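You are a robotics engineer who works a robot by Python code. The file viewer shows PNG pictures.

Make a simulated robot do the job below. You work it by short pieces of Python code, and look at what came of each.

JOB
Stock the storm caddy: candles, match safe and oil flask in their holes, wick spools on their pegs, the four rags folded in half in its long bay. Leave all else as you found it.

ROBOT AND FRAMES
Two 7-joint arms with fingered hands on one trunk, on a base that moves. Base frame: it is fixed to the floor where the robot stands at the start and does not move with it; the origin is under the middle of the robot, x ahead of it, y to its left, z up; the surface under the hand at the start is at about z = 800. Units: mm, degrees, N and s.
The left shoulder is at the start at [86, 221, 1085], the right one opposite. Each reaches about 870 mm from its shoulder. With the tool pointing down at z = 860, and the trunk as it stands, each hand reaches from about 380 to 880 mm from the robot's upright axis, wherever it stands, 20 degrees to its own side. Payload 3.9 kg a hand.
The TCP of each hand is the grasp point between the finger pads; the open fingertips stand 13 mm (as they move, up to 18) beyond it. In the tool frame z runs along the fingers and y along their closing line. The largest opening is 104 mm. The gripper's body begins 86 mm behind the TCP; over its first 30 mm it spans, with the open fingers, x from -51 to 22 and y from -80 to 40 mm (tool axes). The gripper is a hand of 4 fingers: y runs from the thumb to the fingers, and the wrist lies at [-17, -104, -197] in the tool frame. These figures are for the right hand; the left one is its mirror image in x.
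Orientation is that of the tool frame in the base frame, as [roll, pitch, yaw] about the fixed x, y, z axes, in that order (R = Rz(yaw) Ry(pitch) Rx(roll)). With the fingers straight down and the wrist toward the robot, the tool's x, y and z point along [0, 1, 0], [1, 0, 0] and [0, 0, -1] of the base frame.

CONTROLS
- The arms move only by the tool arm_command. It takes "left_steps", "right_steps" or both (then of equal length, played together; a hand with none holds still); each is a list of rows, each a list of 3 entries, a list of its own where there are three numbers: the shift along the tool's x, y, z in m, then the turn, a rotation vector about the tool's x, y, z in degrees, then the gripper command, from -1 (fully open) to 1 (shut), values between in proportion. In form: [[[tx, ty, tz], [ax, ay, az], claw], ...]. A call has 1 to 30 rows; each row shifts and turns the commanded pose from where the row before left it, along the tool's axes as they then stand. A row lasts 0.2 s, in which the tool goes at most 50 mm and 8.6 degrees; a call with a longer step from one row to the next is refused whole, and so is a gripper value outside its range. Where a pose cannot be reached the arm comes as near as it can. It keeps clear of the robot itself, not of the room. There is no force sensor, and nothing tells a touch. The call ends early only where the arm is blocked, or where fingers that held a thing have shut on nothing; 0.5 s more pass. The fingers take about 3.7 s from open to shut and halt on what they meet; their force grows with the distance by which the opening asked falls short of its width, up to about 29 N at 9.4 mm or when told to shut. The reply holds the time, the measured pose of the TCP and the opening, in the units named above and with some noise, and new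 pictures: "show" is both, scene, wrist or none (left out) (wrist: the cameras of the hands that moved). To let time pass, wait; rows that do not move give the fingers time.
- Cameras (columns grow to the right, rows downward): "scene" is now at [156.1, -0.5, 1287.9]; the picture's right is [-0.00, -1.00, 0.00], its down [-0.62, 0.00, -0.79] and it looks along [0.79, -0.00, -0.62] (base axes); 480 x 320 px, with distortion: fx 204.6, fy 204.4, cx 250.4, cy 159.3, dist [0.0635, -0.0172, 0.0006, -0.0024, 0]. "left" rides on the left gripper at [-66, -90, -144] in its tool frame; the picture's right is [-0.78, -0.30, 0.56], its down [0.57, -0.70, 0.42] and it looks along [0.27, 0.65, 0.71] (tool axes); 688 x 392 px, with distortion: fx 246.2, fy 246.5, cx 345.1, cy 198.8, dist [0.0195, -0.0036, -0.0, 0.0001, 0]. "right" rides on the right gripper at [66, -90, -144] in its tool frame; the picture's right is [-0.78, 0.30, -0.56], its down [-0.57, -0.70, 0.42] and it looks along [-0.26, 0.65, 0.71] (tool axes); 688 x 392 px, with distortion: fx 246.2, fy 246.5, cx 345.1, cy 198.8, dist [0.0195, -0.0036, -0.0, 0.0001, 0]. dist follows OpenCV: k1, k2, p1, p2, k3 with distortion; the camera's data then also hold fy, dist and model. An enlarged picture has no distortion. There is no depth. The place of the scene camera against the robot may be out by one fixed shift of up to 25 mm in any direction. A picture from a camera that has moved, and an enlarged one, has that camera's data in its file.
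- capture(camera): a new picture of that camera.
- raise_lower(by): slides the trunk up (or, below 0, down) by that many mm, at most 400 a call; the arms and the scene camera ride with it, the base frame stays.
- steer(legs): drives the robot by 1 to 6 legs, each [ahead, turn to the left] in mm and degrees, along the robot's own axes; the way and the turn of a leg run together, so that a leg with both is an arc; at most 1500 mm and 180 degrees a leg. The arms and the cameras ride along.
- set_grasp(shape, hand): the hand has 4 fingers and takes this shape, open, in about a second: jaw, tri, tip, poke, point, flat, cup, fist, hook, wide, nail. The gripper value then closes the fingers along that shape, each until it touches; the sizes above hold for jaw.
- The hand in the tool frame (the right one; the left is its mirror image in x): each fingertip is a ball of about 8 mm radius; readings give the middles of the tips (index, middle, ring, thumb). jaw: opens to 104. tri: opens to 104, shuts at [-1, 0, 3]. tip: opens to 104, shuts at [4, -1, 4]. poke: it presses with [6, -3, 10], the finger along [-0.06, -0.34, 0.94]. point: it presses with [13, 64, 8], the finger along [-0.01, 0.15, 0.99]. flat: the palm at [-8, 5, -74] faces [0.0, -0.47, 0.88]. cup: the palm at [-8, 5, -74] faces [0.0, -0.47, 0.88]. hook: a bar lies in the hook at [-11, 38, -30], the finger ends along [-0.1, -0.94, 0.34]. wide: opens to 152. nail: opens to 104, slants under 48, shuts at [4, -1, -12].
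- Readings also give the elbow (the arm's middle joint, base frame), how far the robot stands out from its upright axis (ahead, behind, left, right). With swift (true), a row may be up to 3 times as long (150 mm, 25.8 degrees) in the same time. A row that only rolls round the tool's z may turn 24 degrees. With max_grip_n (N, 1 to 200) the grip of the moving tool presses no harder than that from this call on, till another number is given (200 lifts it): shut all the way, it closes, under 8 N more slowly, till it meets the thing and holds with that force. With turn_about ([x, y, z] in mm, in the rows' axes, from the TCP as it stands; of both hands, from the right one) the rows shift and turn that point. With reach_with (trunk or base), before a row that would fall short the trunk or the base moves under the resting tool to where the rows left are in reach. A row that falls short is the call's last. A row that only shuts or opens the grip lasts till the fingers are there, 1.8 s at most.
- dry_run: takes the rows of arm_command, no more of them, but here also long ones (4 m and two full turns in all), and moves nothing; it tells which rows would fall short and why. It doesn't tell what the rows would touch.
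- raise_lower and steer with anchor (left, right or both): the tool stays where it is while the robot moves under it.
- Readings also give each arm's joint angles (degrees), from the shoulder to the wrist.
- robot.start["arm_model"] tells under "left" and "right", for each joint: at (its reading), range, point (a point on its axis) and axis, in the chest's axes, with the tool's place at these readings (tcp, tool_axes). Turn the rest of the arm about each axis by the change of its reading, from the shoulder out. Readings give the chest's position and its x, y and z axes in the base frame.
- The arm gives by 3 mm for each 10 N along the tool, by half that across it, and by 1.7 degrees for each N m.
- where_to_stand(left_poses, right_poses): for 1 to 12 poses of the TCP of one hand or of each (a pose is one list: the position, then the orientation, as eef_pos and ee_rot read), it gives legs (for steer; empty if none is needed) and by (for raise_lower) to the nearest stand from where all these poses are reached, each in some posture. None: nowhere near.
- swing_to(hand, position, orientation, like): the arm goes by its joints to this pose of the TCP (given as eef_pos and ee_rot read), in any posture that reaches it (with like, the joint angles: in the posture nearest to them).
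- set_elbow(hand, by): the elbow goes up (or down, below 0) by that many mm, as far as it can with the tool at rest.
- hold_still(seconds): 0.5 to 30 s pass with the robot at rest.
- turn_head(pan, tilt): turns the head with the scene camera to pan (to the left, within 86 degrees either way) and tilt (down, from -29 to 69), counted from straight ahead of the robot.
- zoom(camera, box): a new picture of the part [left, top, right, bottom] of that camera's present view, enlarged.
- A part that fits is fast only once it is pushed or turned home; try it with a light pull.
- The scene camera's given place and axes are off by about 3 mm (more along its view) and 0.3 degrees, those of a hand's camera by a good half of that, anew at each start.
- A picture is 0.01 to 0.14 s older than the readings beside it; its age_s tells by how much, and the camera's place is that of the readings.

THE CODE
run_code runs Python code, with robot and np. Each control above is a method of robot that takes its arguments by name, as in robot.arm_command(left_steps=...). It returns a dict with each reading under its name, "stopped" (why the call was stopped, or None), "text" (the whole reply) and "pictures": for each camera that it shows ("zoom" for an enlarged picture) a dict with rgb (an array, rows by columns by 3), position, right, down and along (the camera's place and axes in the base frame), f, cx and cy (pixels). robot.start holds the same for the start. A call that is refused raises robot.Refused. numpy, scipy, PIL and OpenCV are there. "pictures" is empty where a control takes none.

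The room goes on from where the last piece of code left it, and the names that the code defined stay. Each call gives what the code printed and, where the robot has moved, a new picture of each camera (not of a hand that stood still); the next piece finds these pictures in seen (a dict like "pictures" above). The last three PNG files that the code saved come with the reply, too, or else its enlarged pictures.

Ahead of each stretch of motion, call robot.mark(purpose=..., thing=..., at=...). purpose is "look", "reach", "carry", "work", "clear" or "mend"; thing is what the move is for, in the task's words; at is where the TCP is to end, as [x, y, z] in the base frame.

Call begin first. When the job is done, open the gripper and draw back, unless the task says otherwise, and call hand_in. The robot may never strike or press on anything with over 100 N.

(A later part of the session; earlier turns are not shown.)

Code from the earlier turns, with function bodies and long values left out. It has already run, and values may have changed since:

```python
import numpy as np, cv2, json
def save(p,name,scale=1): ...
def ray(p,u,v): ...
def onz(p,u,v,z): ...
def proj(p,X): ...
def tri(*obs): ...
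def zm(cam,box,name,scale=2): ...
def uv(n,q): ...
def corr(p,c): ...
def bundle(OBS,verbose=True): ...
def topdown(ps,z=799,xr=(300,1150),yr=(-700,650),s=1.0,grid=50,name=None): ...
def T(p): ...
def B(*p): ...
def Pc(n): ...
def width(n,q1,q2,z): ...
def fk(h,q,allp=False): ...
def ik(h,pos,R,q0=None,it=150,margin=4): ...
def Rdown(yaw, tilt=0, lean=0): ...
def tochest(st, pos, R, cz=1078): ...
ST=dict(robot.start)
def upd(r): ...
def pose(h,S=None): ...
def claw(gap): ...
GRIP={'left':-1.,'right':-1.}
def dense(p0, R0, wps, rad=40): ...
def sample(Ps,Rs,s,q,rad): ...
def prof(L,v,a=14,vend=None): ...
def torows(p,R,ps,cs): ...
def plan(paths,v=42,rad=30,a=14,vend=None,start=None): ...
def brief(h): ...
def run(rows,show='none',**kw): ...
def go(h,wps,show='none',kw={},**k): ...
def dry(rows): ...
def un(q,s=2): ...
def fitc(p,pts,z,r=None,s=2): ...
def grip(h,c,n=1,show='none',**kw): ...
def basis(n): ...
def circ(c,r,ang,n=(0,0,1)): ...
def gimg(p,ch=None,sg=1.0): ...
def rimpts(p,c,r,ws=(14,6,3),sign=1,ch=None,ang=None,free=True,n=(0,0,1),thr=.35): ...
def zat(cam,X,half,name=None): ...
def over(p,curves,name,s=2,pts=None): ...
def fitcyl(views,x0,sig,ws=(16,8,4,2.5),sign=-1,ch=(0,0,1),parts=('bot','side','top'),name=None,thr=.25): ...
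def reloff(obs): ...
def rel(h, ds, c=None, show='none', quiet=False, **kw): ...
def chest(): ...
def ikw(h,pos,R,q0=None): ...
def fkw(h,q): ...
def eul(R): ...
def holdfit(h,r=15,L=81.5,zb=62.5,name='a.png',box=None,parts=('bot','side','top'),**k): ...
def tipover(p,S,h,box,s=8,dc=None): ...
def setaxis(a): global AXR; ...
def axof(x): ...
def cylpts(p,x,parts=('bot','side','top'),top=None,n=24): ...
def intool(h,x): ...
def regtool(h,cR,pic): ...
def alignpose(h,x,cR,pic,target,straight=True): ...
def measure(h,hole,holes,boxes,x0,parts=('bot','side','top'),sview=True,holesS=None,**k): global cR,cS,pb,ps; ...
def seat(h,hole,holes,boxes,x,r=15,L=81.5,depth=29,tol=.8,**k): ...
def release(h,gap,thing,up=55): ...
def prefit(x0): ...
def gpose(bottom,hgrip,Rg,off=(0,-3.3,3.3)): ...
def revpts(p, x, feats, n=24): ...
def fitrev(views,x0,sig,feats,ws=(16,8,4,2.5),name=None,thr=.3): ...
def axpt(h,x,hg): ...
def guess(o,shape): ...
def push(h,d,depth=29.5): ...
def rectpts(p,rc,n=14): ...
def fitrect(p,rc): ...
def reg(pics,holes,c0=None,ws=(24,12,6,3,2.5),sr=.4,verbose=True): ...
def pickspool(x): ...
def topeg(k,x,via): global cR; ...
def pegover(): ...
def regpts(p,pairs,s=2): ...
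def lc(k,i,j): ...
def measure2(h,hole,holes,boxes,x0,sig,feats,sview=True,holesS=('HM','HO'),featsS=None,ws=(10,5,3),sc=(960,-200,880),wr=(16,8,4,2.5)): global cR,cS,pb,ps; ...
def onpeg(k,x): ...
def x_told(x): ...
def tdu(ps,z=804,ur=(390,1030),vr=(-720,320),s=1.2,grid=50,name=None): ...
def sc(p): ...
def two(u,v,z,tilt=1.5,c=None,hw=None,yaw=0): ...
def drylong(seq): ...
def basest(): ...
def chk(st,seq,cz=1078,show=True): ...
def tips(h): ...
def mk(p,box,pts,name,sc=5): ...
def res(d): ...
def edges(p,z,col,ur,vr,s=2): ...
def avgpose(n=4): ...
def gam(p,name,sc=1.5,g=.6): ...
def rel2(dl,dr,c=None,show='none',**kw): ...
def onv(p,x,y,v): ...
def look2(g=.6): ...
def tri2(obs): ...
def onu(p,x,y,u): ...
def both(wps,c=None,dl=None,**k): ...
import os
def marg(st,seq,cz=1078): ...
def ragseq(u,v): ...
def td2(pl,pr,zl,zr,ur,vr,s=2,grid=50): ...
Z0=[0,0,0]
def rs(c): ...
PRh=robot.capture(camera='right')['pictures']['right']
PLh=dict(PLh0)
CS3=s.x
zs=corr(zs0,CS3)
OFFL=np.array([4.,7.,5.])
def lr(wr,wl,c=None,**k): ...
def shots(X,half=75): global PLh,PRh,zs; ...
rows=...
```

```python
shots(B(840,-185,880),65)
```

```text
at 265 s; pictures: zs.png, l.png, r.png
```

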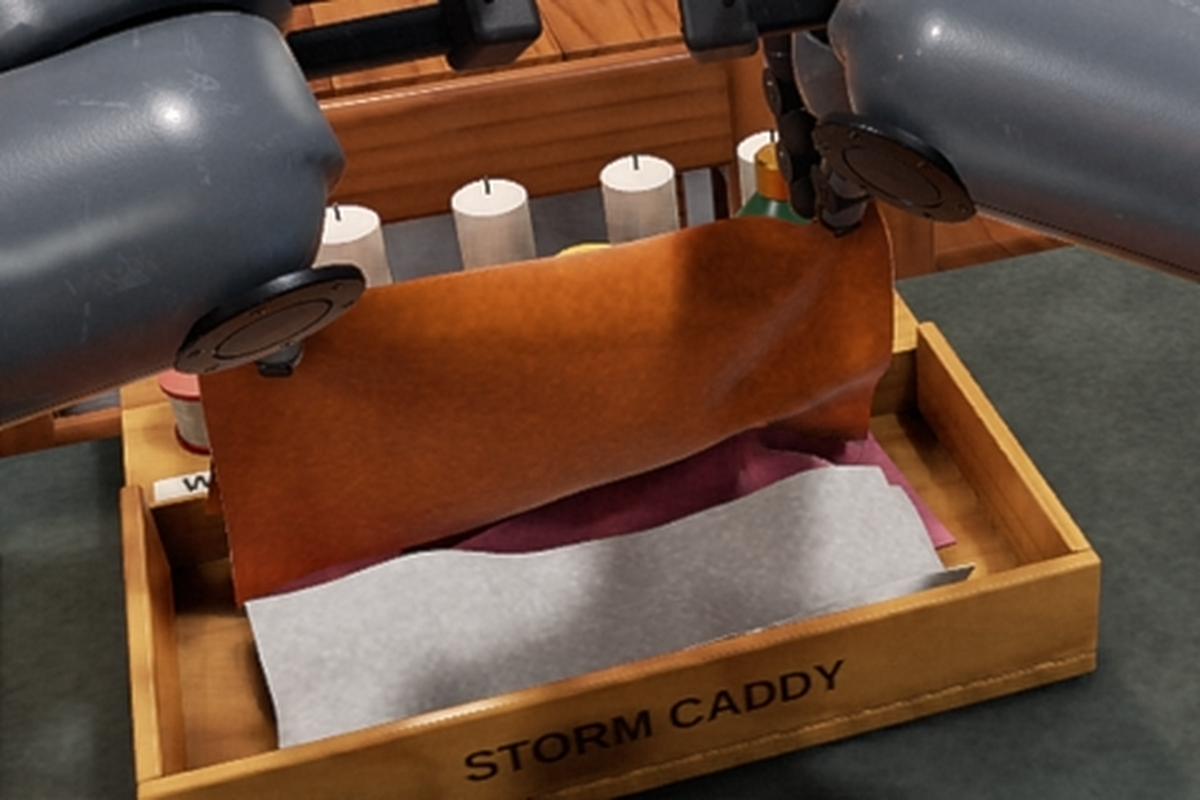

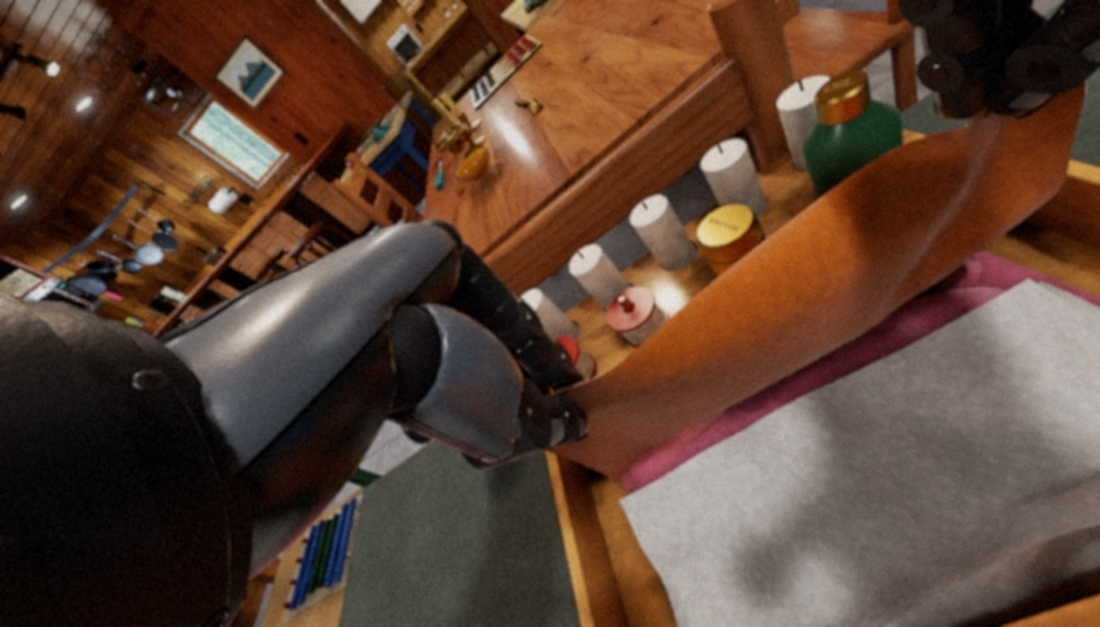

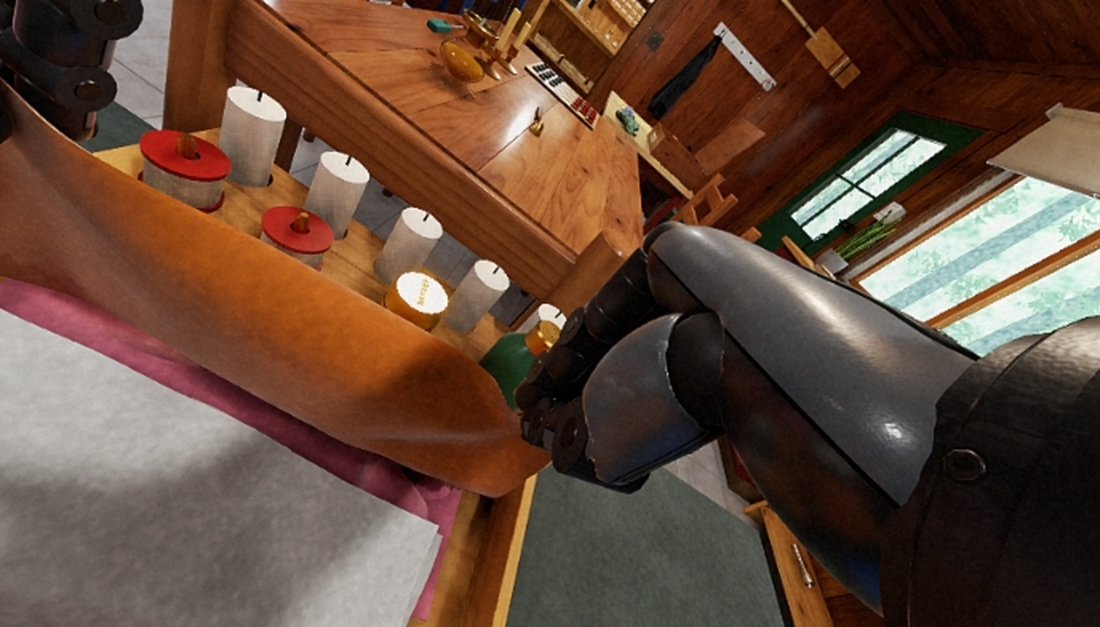

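```python
robot.mark(purpose='carry',thing='rag (orange)',at=B(764,-283,860).round().tolist())
rows=lr([(840,-283,924,13),(812,-283,901,10),(785,-283,879,5),(764,-283,860,0)],[(836,-89,917,10),(810,-89,896,8),(784,-89,875,4),(764,-89,856,0)],v=14,a=7,vend=5,rad=5)
r=run(rows,show='none')
shots(B(800,-185,860),65)
```

```text
["left joints allow a turn about the tool's z of: [130.0, -40.0]", "right joints allow a turn about the tool's z of: [40.0, -90.0]"]
right t 267.8 uvz [ 763.9 -283.6  859.8] yaw 0.1 zaxis [-0.003, -0.003, -1.0] gap 0.0 q [ 63.  49. -60.  96.  50. -66.  50.] chestz 1076.9
left t 267.8 uvz [766.9 -82.7 861. ] yaw -0.1 zaxis [-0.003, 0.0, -1.0] gap 0.0 q [ 68.  49. -68. 103.  44. -80.  81.] chestz 1076.9
at 268 s; pictures: scene, right, left, zs.png, l.png, r.png
```

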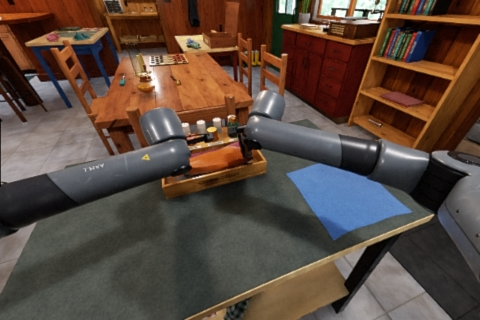

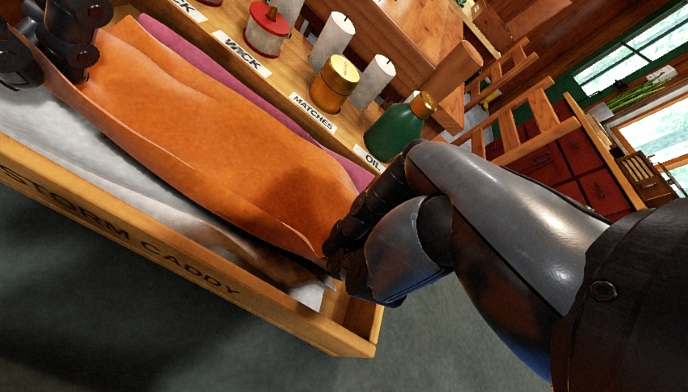

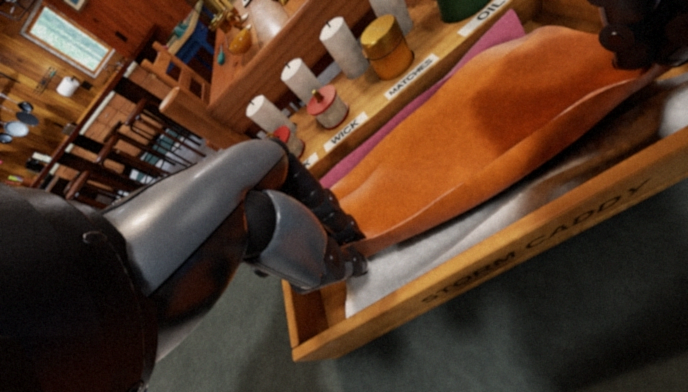

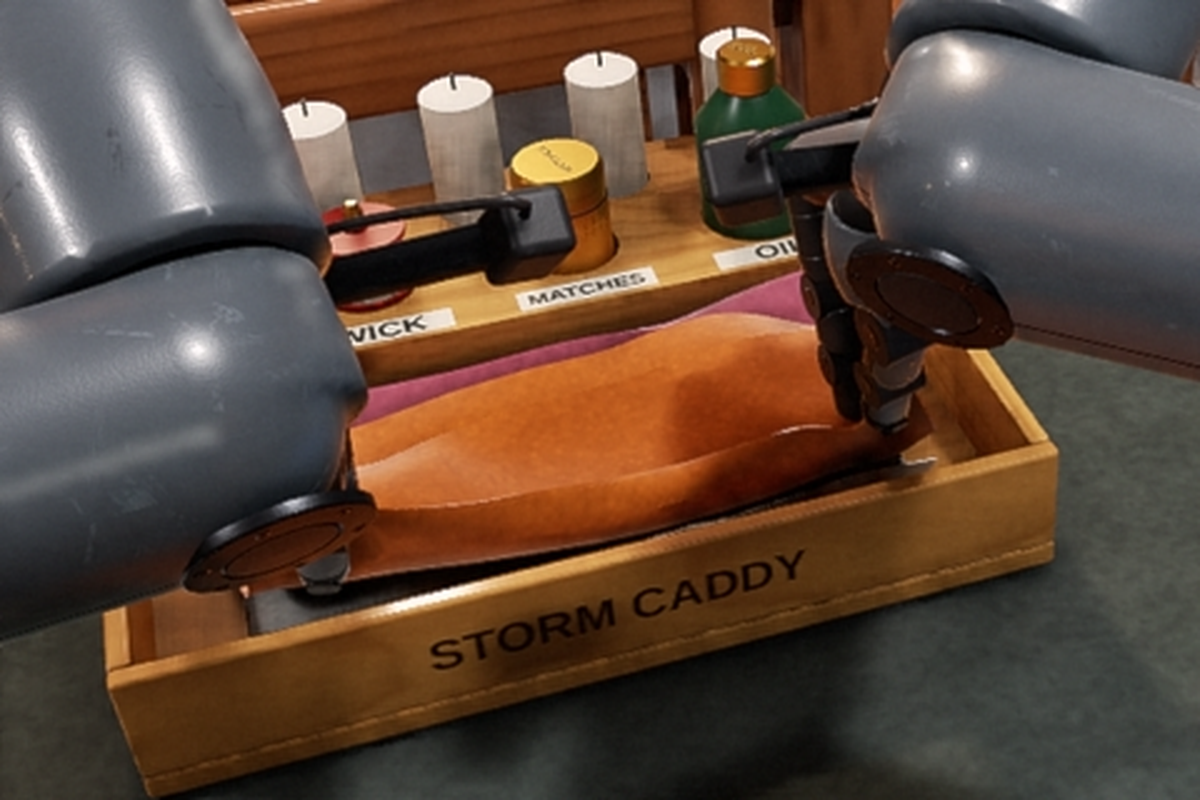

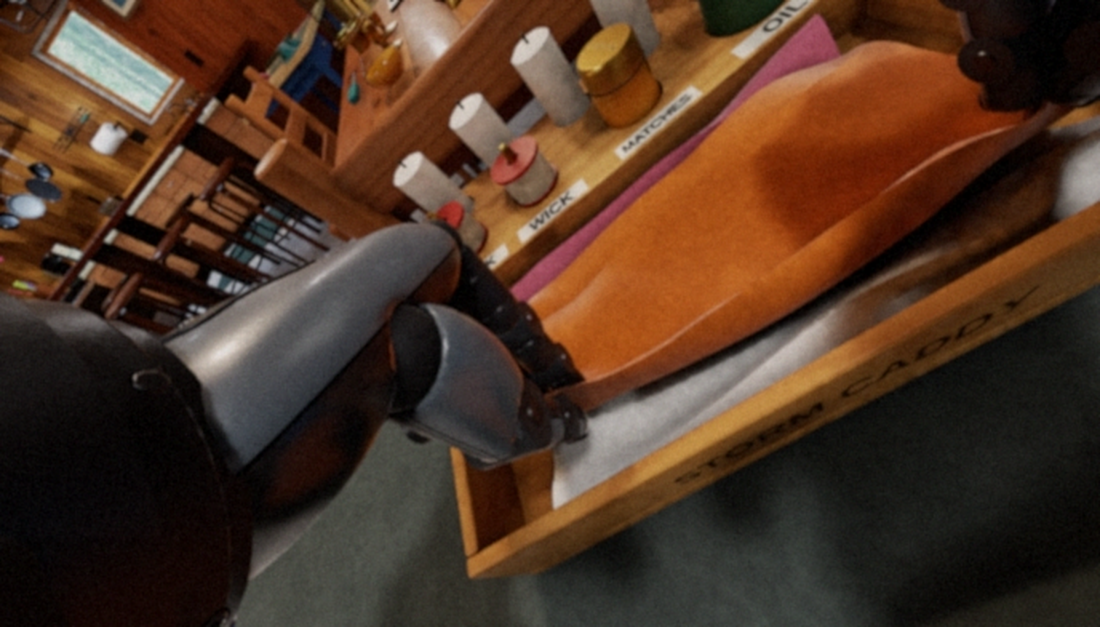

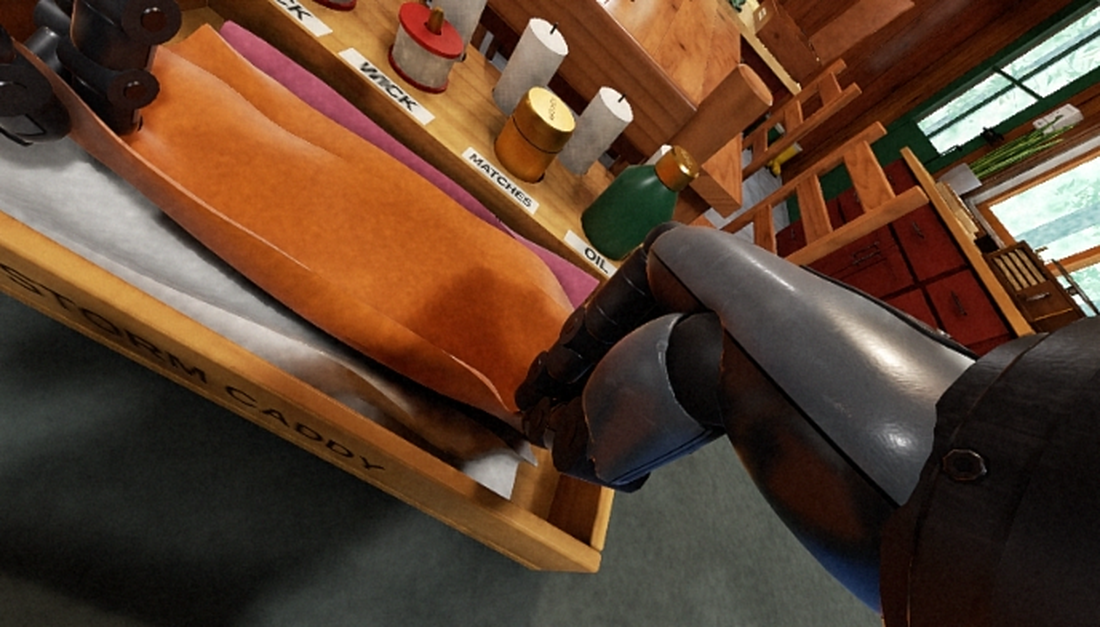

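```python
robot.mark(purpose='clear',thing='rag (orange)',at=B(745,-283,935).round().tolist())
c=claw(24)
d=[(0,0,1),(0,0,2),(0,0,2),(0,0,2),(0,0,4),(-1,0,8),(-4,0,14),(-6,0,18),(-6,0,16),(-3,0,8)]
r=rel2(d,d,c=c,show='none')
```

```text
["left joints allow a turn about the tool's z of: [150.0, -50.0]", "right joints allow a turn about the tool's z of: [40.0, -100.0]"]
left t 270.2 uvz [747.2 -82.  936.2] yaw -0.1 zaxis [-0.003, 0.0, -1.0] gap 24.2 q [ 72.  52. -62. 108.  51. -88.  79.] chestz 1076.9
right t 270.2 uvz [ 743.4 -283.6  935.3] yaw 0.1 zaxis [-0.002, -0.003, -1.0] gap 24.2 q [ 66.  53. -54. 102.  56. -74.  50.] chestz 1076.9
at 270 s; pictures: scene, right, left
```

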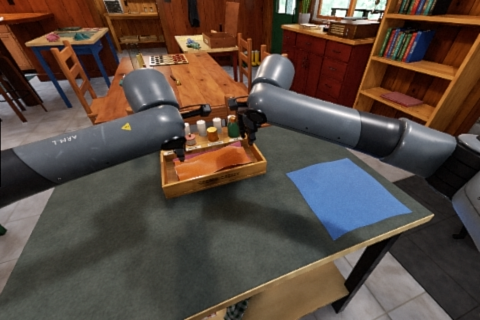

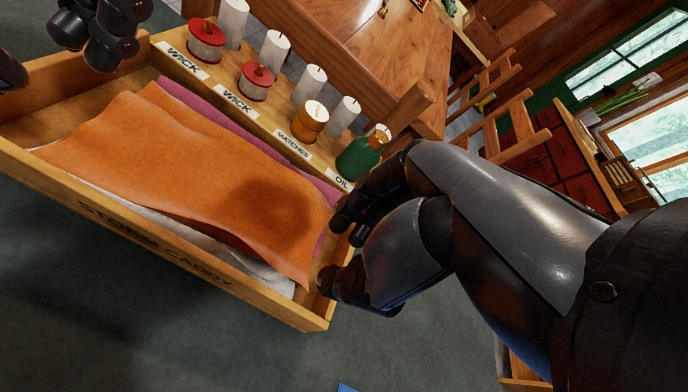

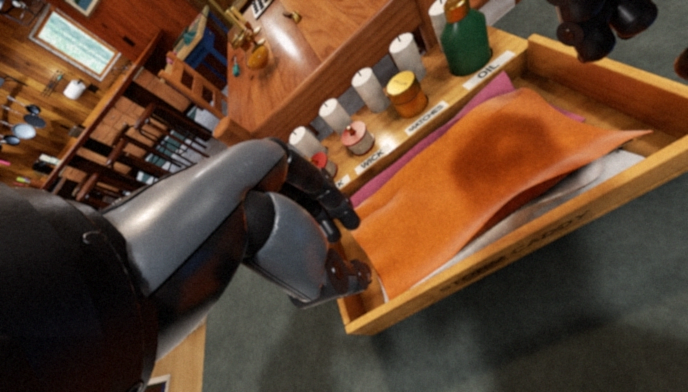

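```python
shots(B(800,-185,845),60)
os.remove('l.png')
td2(dict(PLh),PRh,838,838,(700,920),(-350,-10),s=2.2,grid=20)
```

```text
at 270 s; pictures: zs.png, r.png, td.png
```

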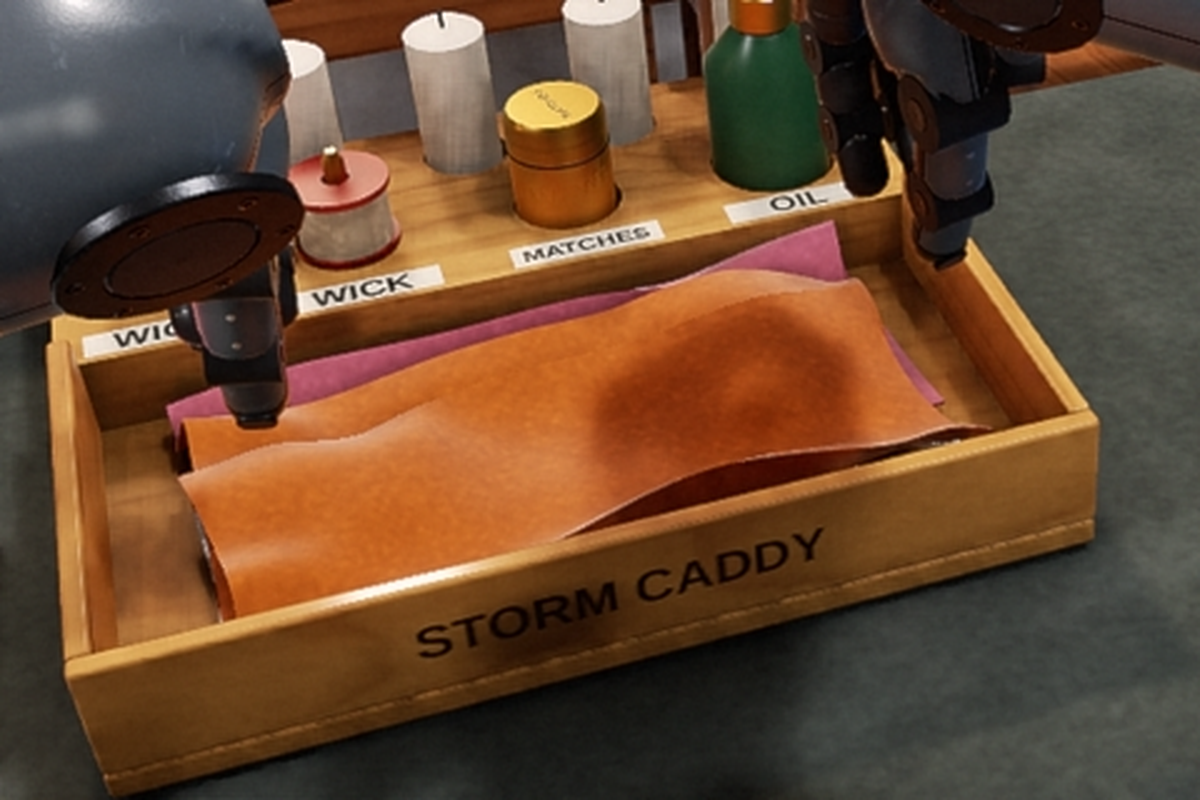

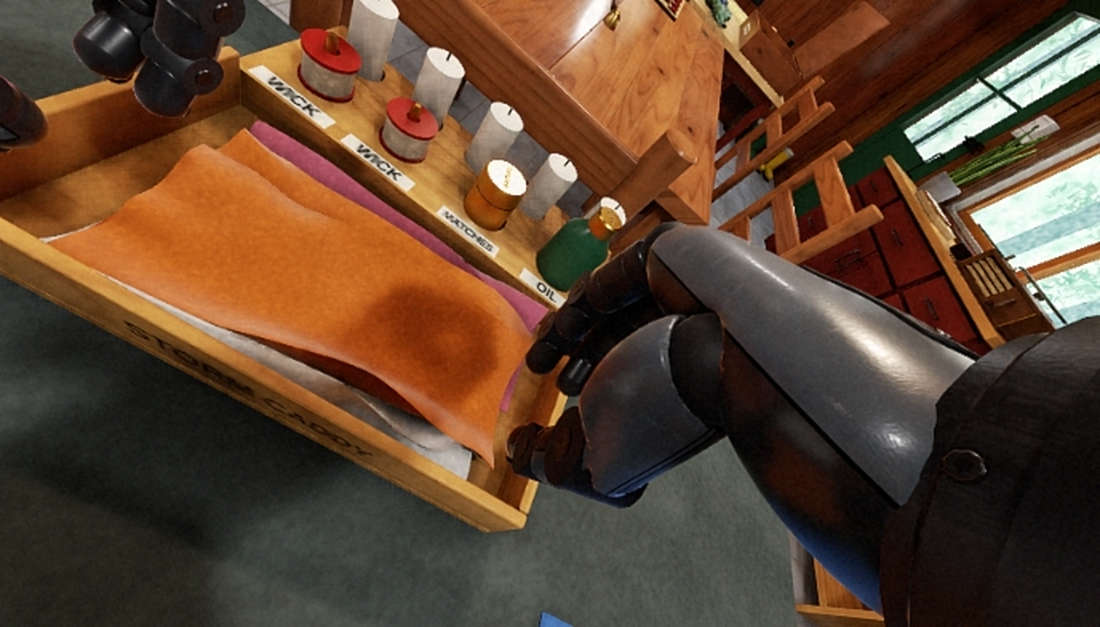

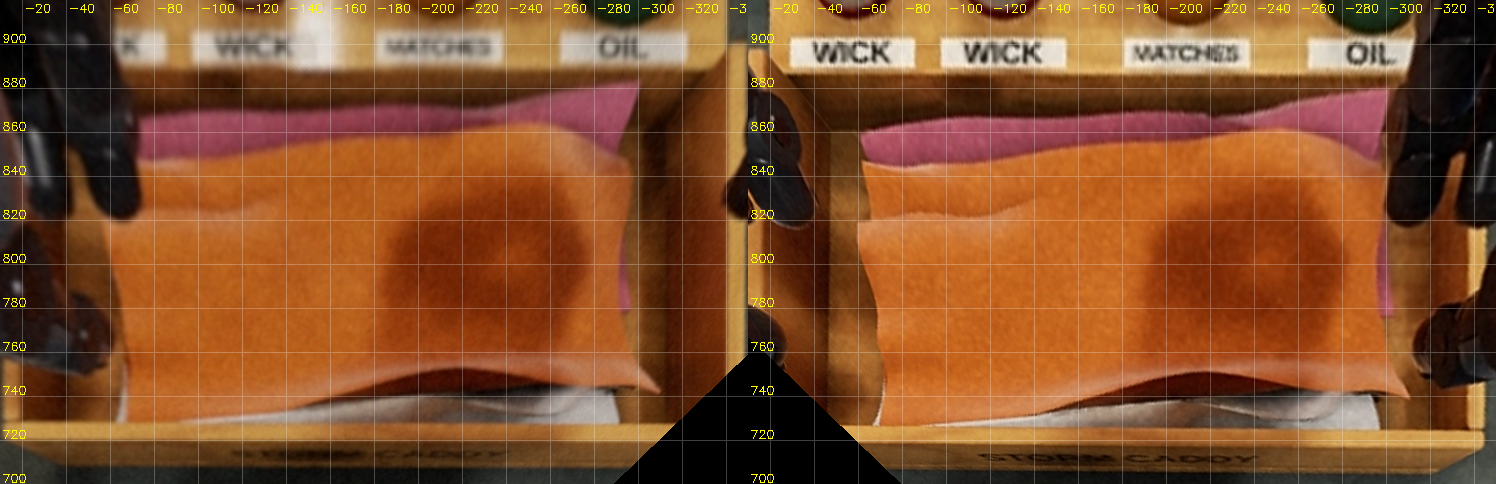

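```python
robot.mark(purpose='reach',thing='rag (blue)',at=B(545,-621,876).round().tolist())
c=claw(55)
rows=plan({'right':[(B(620,-510,925),Rdown(0,.3),c),(B(545,-621,876),Rdown(0,.3),c)],'left':[(B(628,-307,930),Rdown(0,.3),c),(B(555,-418,881),Rdown(0,.3),c)]},v=42,a=12)
rr=robot.dry_run(**rows);print(rr['text'])
if 'every row' in rr['text']:
    r=run(rows,show='both')
    PLo=r['pictures']['left'];PRo=r['pictures']['right']
    td2(PLo,PRo,804,800,(410,730),(-695,-345))
```

```text
every row is in reach
left fingertips at the last pose, as now bent (base frame): [[671.0, -253.0, 875.0], [665.0, -233.0, 876.0], [634.0, -223.0, 933.0], [629.0, -255.0, 876.0]]
right fingertips at the last pose, as now bent (base frame): [[711.0, -432.0, 872.0], [717.0, -452.0, 872.0], [696.0, -477.0, 930.0], [674.0, -452.0, 873.0]]
["left joints allow a turn about the tool's z of: [130.0, 0.0]", "right joints allow a turn about the tool's z of: [30.0, -170.0]"]
right t 273.4 uvz [ 544.4 -620.2  875.2] yaw 0.1 zaxis [0.0, -0.002, -1.0] gap 52.8 q [ 28. 112. -43. 110. 105. -33.   3.] chestz 1076.8
left t 273.4 uvz [ 555.2 -419.   878.7] yaw 0.1 zaxis [0.007, 0.0, -1.0] gap 54.5 q [100.  -7. -83.  69.  60. -90. 108.] chestz 1076.8
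at 273 s; pictures: scene, right, left, td.png
```

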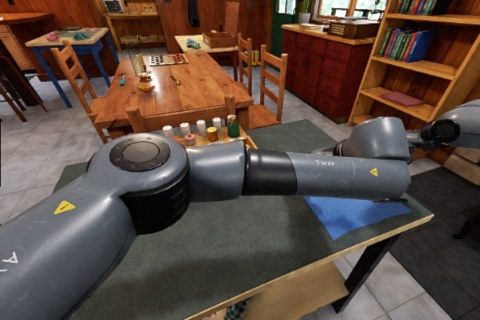

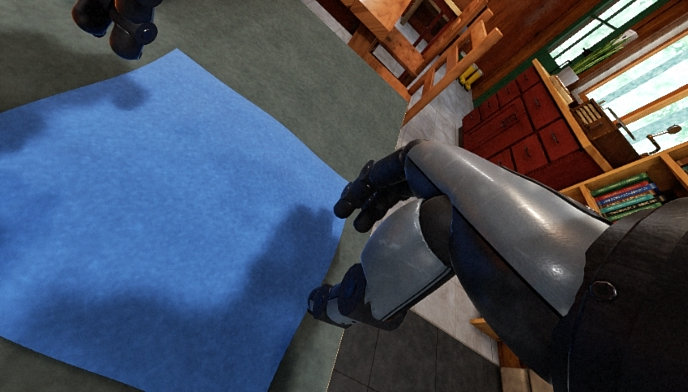

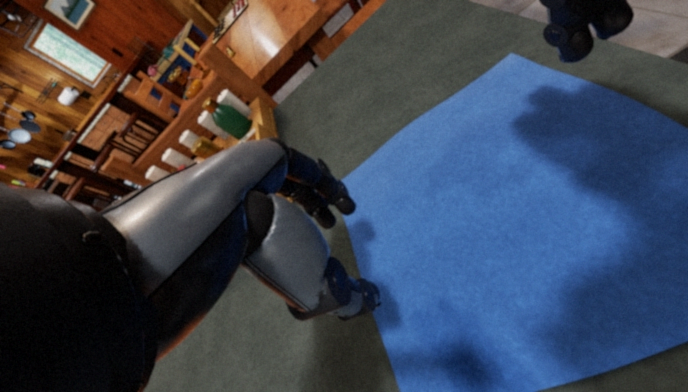

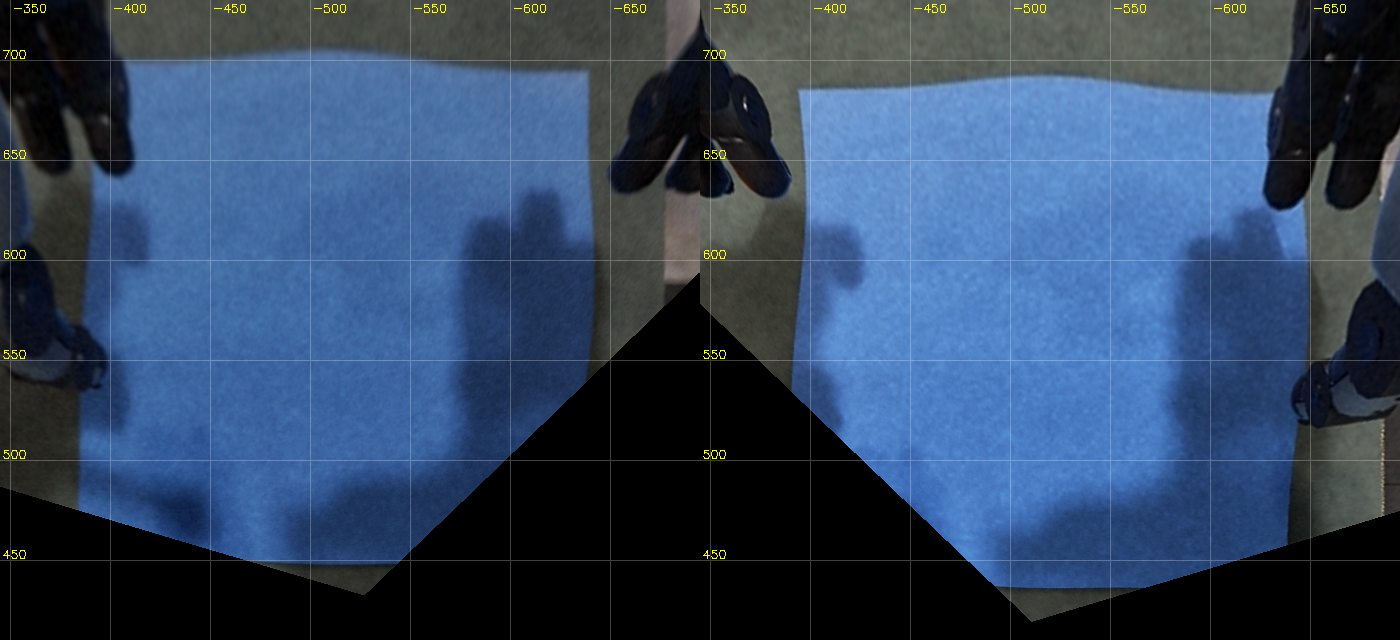

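```python
robot.mark(purpose='reach',thing='rag (blue)',at=B(541,-616,809).round().tolist())
c=claw(56)
rows=plan({'right':[(B(541,-616,809.2),Rdown(0,.2),c)],'left':[(B(557,-419,814.2),Rdown(0,.2),c)]},v=22,a=10,vend=3)
dry(rows)
r=run(rows,show='none')
print(ST['left_fingertips'],ST['right_fingertips'])
look2(g=.7)
```

```text
8 rows: every row is in reach
left fingertips at the last pose, as now bent (base frame): [[687.0, -249.0, 811.0], [681.0, -229.0, 811.0], [635.0, -222.0, 869.0], [616.0, -259.0, 812.0]]
right fingertips at the last pose, as now bent (base frame): [[721.0, -424.0, 806.0], [727.0, -444.0, 806.0], [691.0, -474.0, 864.0], [656.0, -453.0, 807.0]]
["left joints allow a turn about the tool's z of: [130.0, 0.0]", "right joints allow a turn about the tool's z of: [0.0, 0.0]"]
right t 275.5 uvz [ 541.7 -616.1  813.1] yaw 0.2 zaxis [0.007, 0.002, -1.0] gap 56.4 q [ 23. 107. -46. 110.  94. -26.   8.] chestz 1077.6
left t 275.5 uvz [ 556.6 -418.5  816.8] yaw -0.0 zaxis [0.01, -0.0, -1.0] gap 56.2 q [ 97. -10. -91.  65.  60. -83. 111.] chestz 1077.6
[[-9.6, 36.2, 3.4], [11.0, 35.8, 3.7], [29.9, -6.8, -54.8], [-0.3, -37.2, 3.3]] [[9.9, 35.6, 3.9], [-10.8, 36.2, 3.7], [-29.9, -6.7, -53.7], [-1.2, -37.3, 3.8]]
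at 276 s; pictures: scene, right, left, a.png, b.png
```

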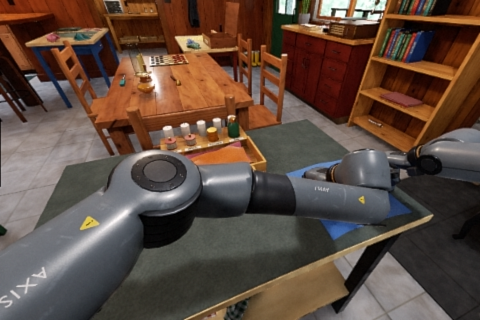

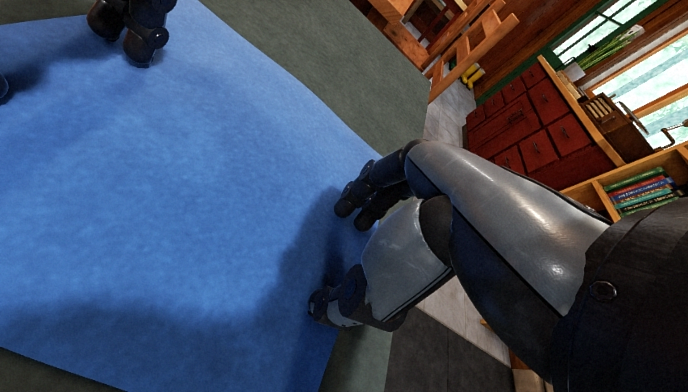

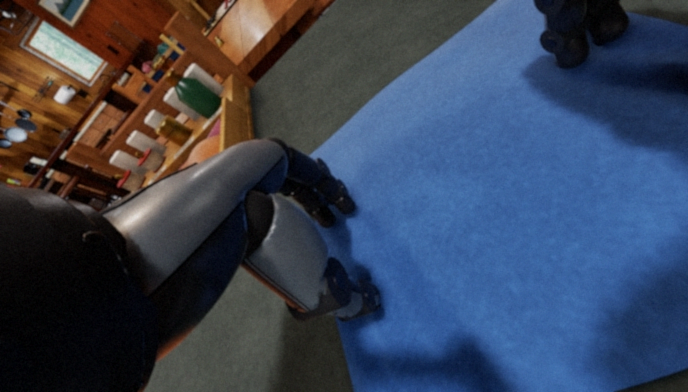

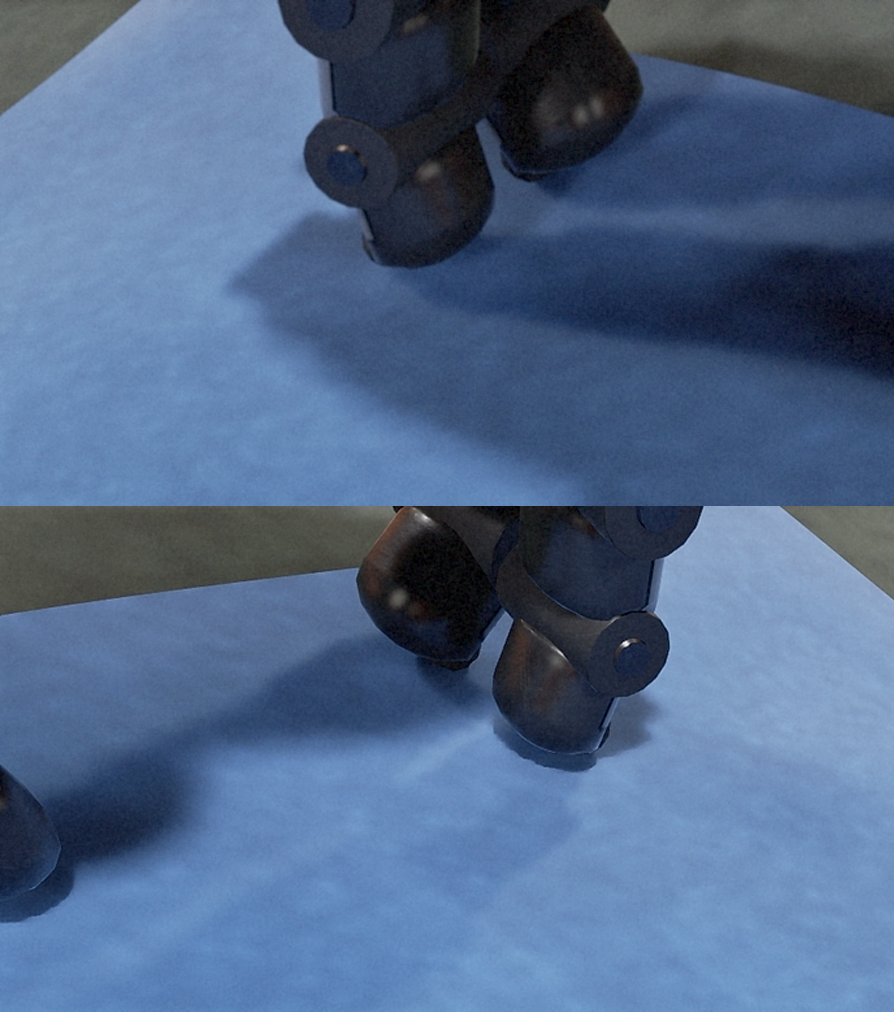

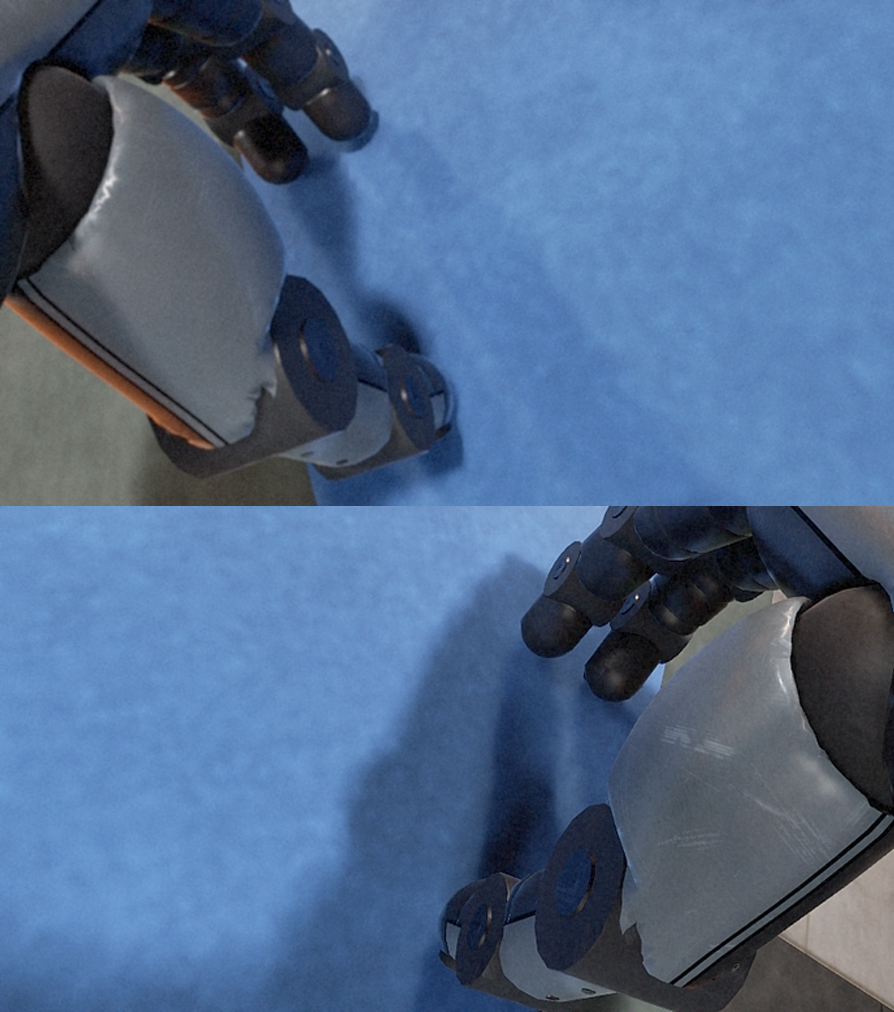

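```python
robot.mark(purpose='work',thing='rag (blue)',at=pose('right')[0].round().tolist())
c0=GRIP['left']
r=run({'left_steps':[[[0,0,.0004],[.45,0,0],c0],[Z0,Z0,claw(30)]],'right_steps':[[[0,0,-.0007],[.3,0,0],c0],[Z0,Z0,claw(30)]]},show='both',max_grip_n=12)
print(ST['left_fingertips'],ST['right_fingertips'])
look2(g=.7)
td2(r['pictures']['left'],r['pictures']['right'],804.5,800,(410,730),(-695,-345))
```

```text
["left joints allow a turn about the tool's z of: [130.0, 0.0]", "right joints allow a turn about the tool's z of: [0.0, 0.0]"]
left t 277.2 uvz [ 555.3 -419.6  816.5] yaw -0.0 zaxis [0.002, -0.0, -1.0] gap 24.0 q [ 98. -10. -92.  66.  62. -82. 112.] chestz 1077.8
right t 277.2 uvz [ 541.  -616.1  811.7] yaw -0.2 zaxis [0.0, 0.003, -1.0] gap 22.6 q [ 23. 107. -46. 110.  94. -26.   9.] chestz 1077.8
[[-7.8, 14.5, 2.3], [10.9, 18.7, 3.8], [29.1, -7.2, -60.4], [-1.1, -13.7, 1.2]] [[8.1, 14.1, 3.7], [-11.2, 17.2, 1.9], [-30.0, -7.1, -58.9], [0.8, -14.2, 0.7]]
at 277 s; pictures: scene, right, left, a.png, b.png, td.png
```

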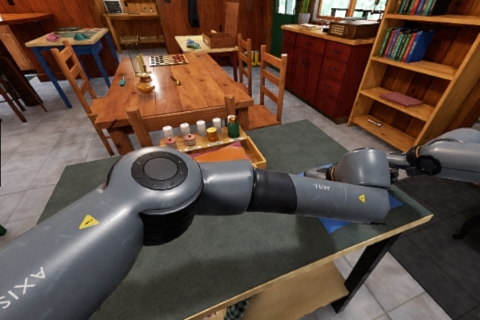

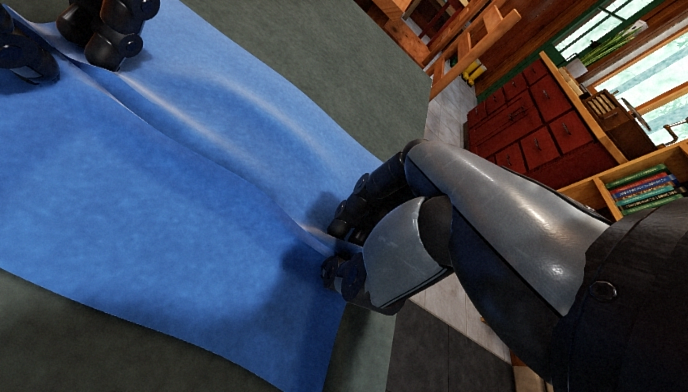

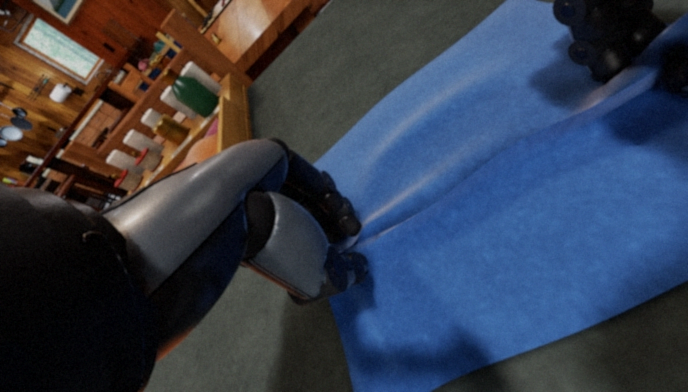

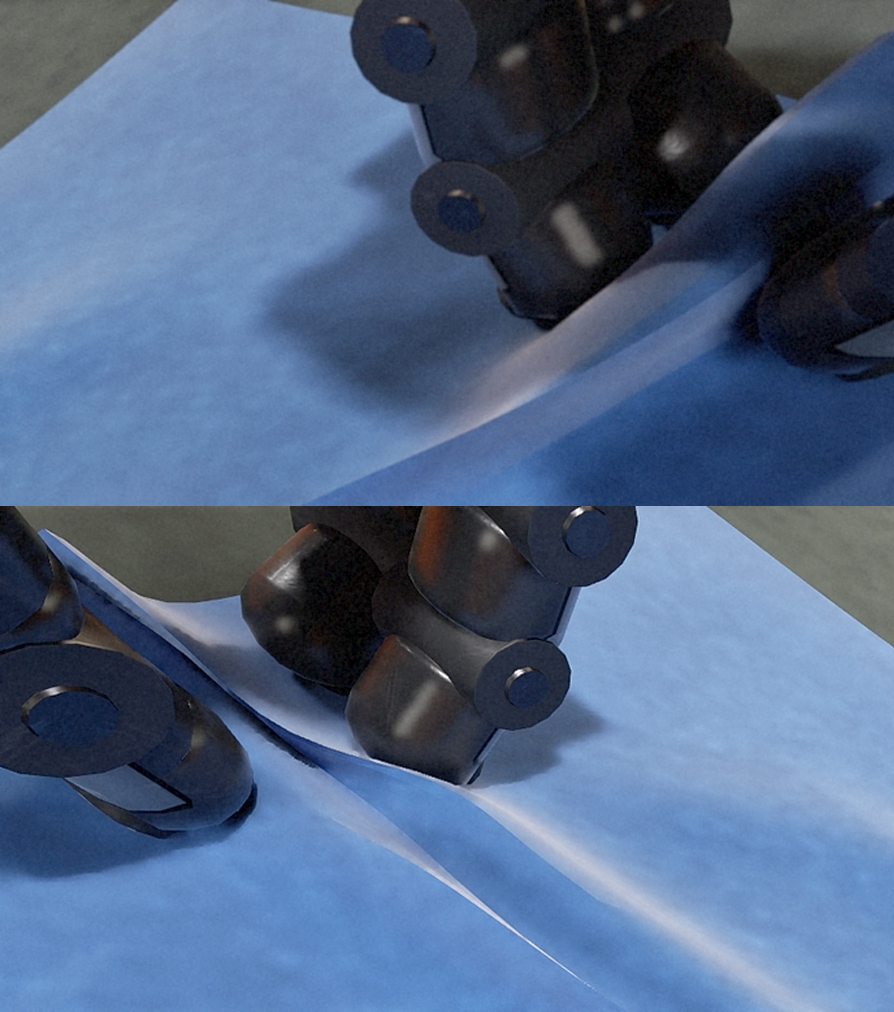

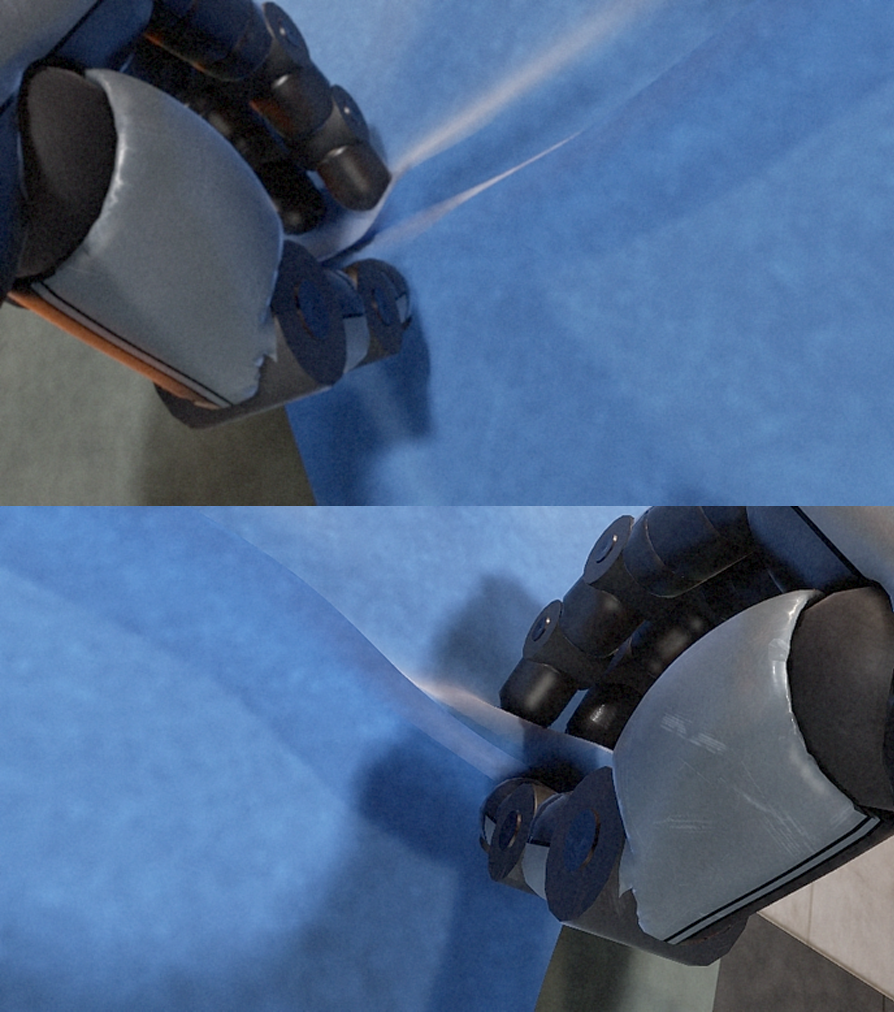

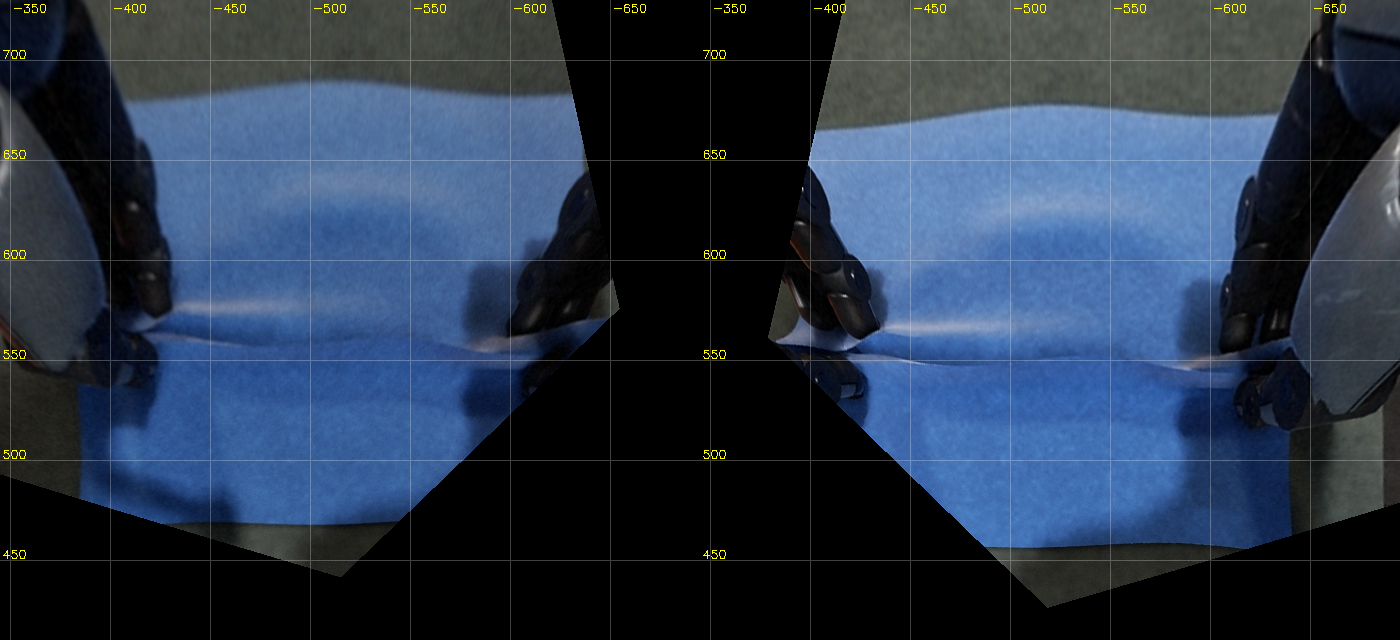

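```python
c0=GRIP['left']
r=run({'left_steps':[[[0,0,-.0018],Z0,c0],[Z0,Z0,1],[Z0,Z0,1]],'right_steps':[[[0,0,-.0016],Z0,c0],[Z0,Z0,1],[Z0,Z0,1]]},show='both',max_grip_n=200)
print(ST['left_fingertips'],ST['right_fingertips'])
look2(g=.7)
seq=[{'right':(B(545,-616,900),Rdown(0,0)),'left':(B(558,-419,905),Rdown(0,0))},{'right':(B(570,-590,990),Rdown(0,0)),'left':(B(581,-393,995),Rdown(0,0))},{'right':(B(650,-400,1010),Rdown(0,0)),'left':(B(657,-203,1015),Rdown(0,0))},{'right':(B(700,-275,1010),Rdown(0,0)),'left':(B(704,-78,1015),Rdown(0,0))}]
drylong(seq);
```

```text
["left joints allow a turn about the tool's z of: [130.0, 0.0]", "right joints allow a turn about the tool's z of: [0.0, 0.0]"]
left t 278.7 uvz [ 556.9 -418.2  816.8] yaw 0.1 zaxis [-0.0, 0.002, -1.0] gap 7.4 q [ 98.  -9. -92.  66.  62. -82. 112.] chestz 1077.9
right t 278.7 uvz [ 542.6 -615.5  812.9] yaw -0.0 zaxis [0.002, 0.002, -1.0] gap 7.7 q [ 23. 107. -46. 110.  94. -26.   9.] chestz 1077.9
[[-8.2, 8.7, 2.7], [10.4, 7.7, 0.3], [30.2, -5.0, -63.7], [-0.5, -5.1, -0.1]] [[7.7, 9.8, 3.0], [-11.0, 9.1, 1.6], [-30.3, -4.8, -64.4], [1.4, -7.0, 0.4]]
every row is in reach
left fingertips at the last pose, as now bent (base frame): [[711.0, 113.0, 1011.0], [705.0, 131.0, 1013.0], [687.0, 146.0, 1078.0], [696.0, 116.0, 1014.0]]
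right fingertips at the last pose, as now bent (base frame): [[755.0, -63.0, 1006.0], [759.0, -81.0, 1008.0], [752.0, -103.0, 1074.0], [742.0, -74.0, 1009.0]]
at 279 s; pictures: scene, right, left, a.png, b.png
```

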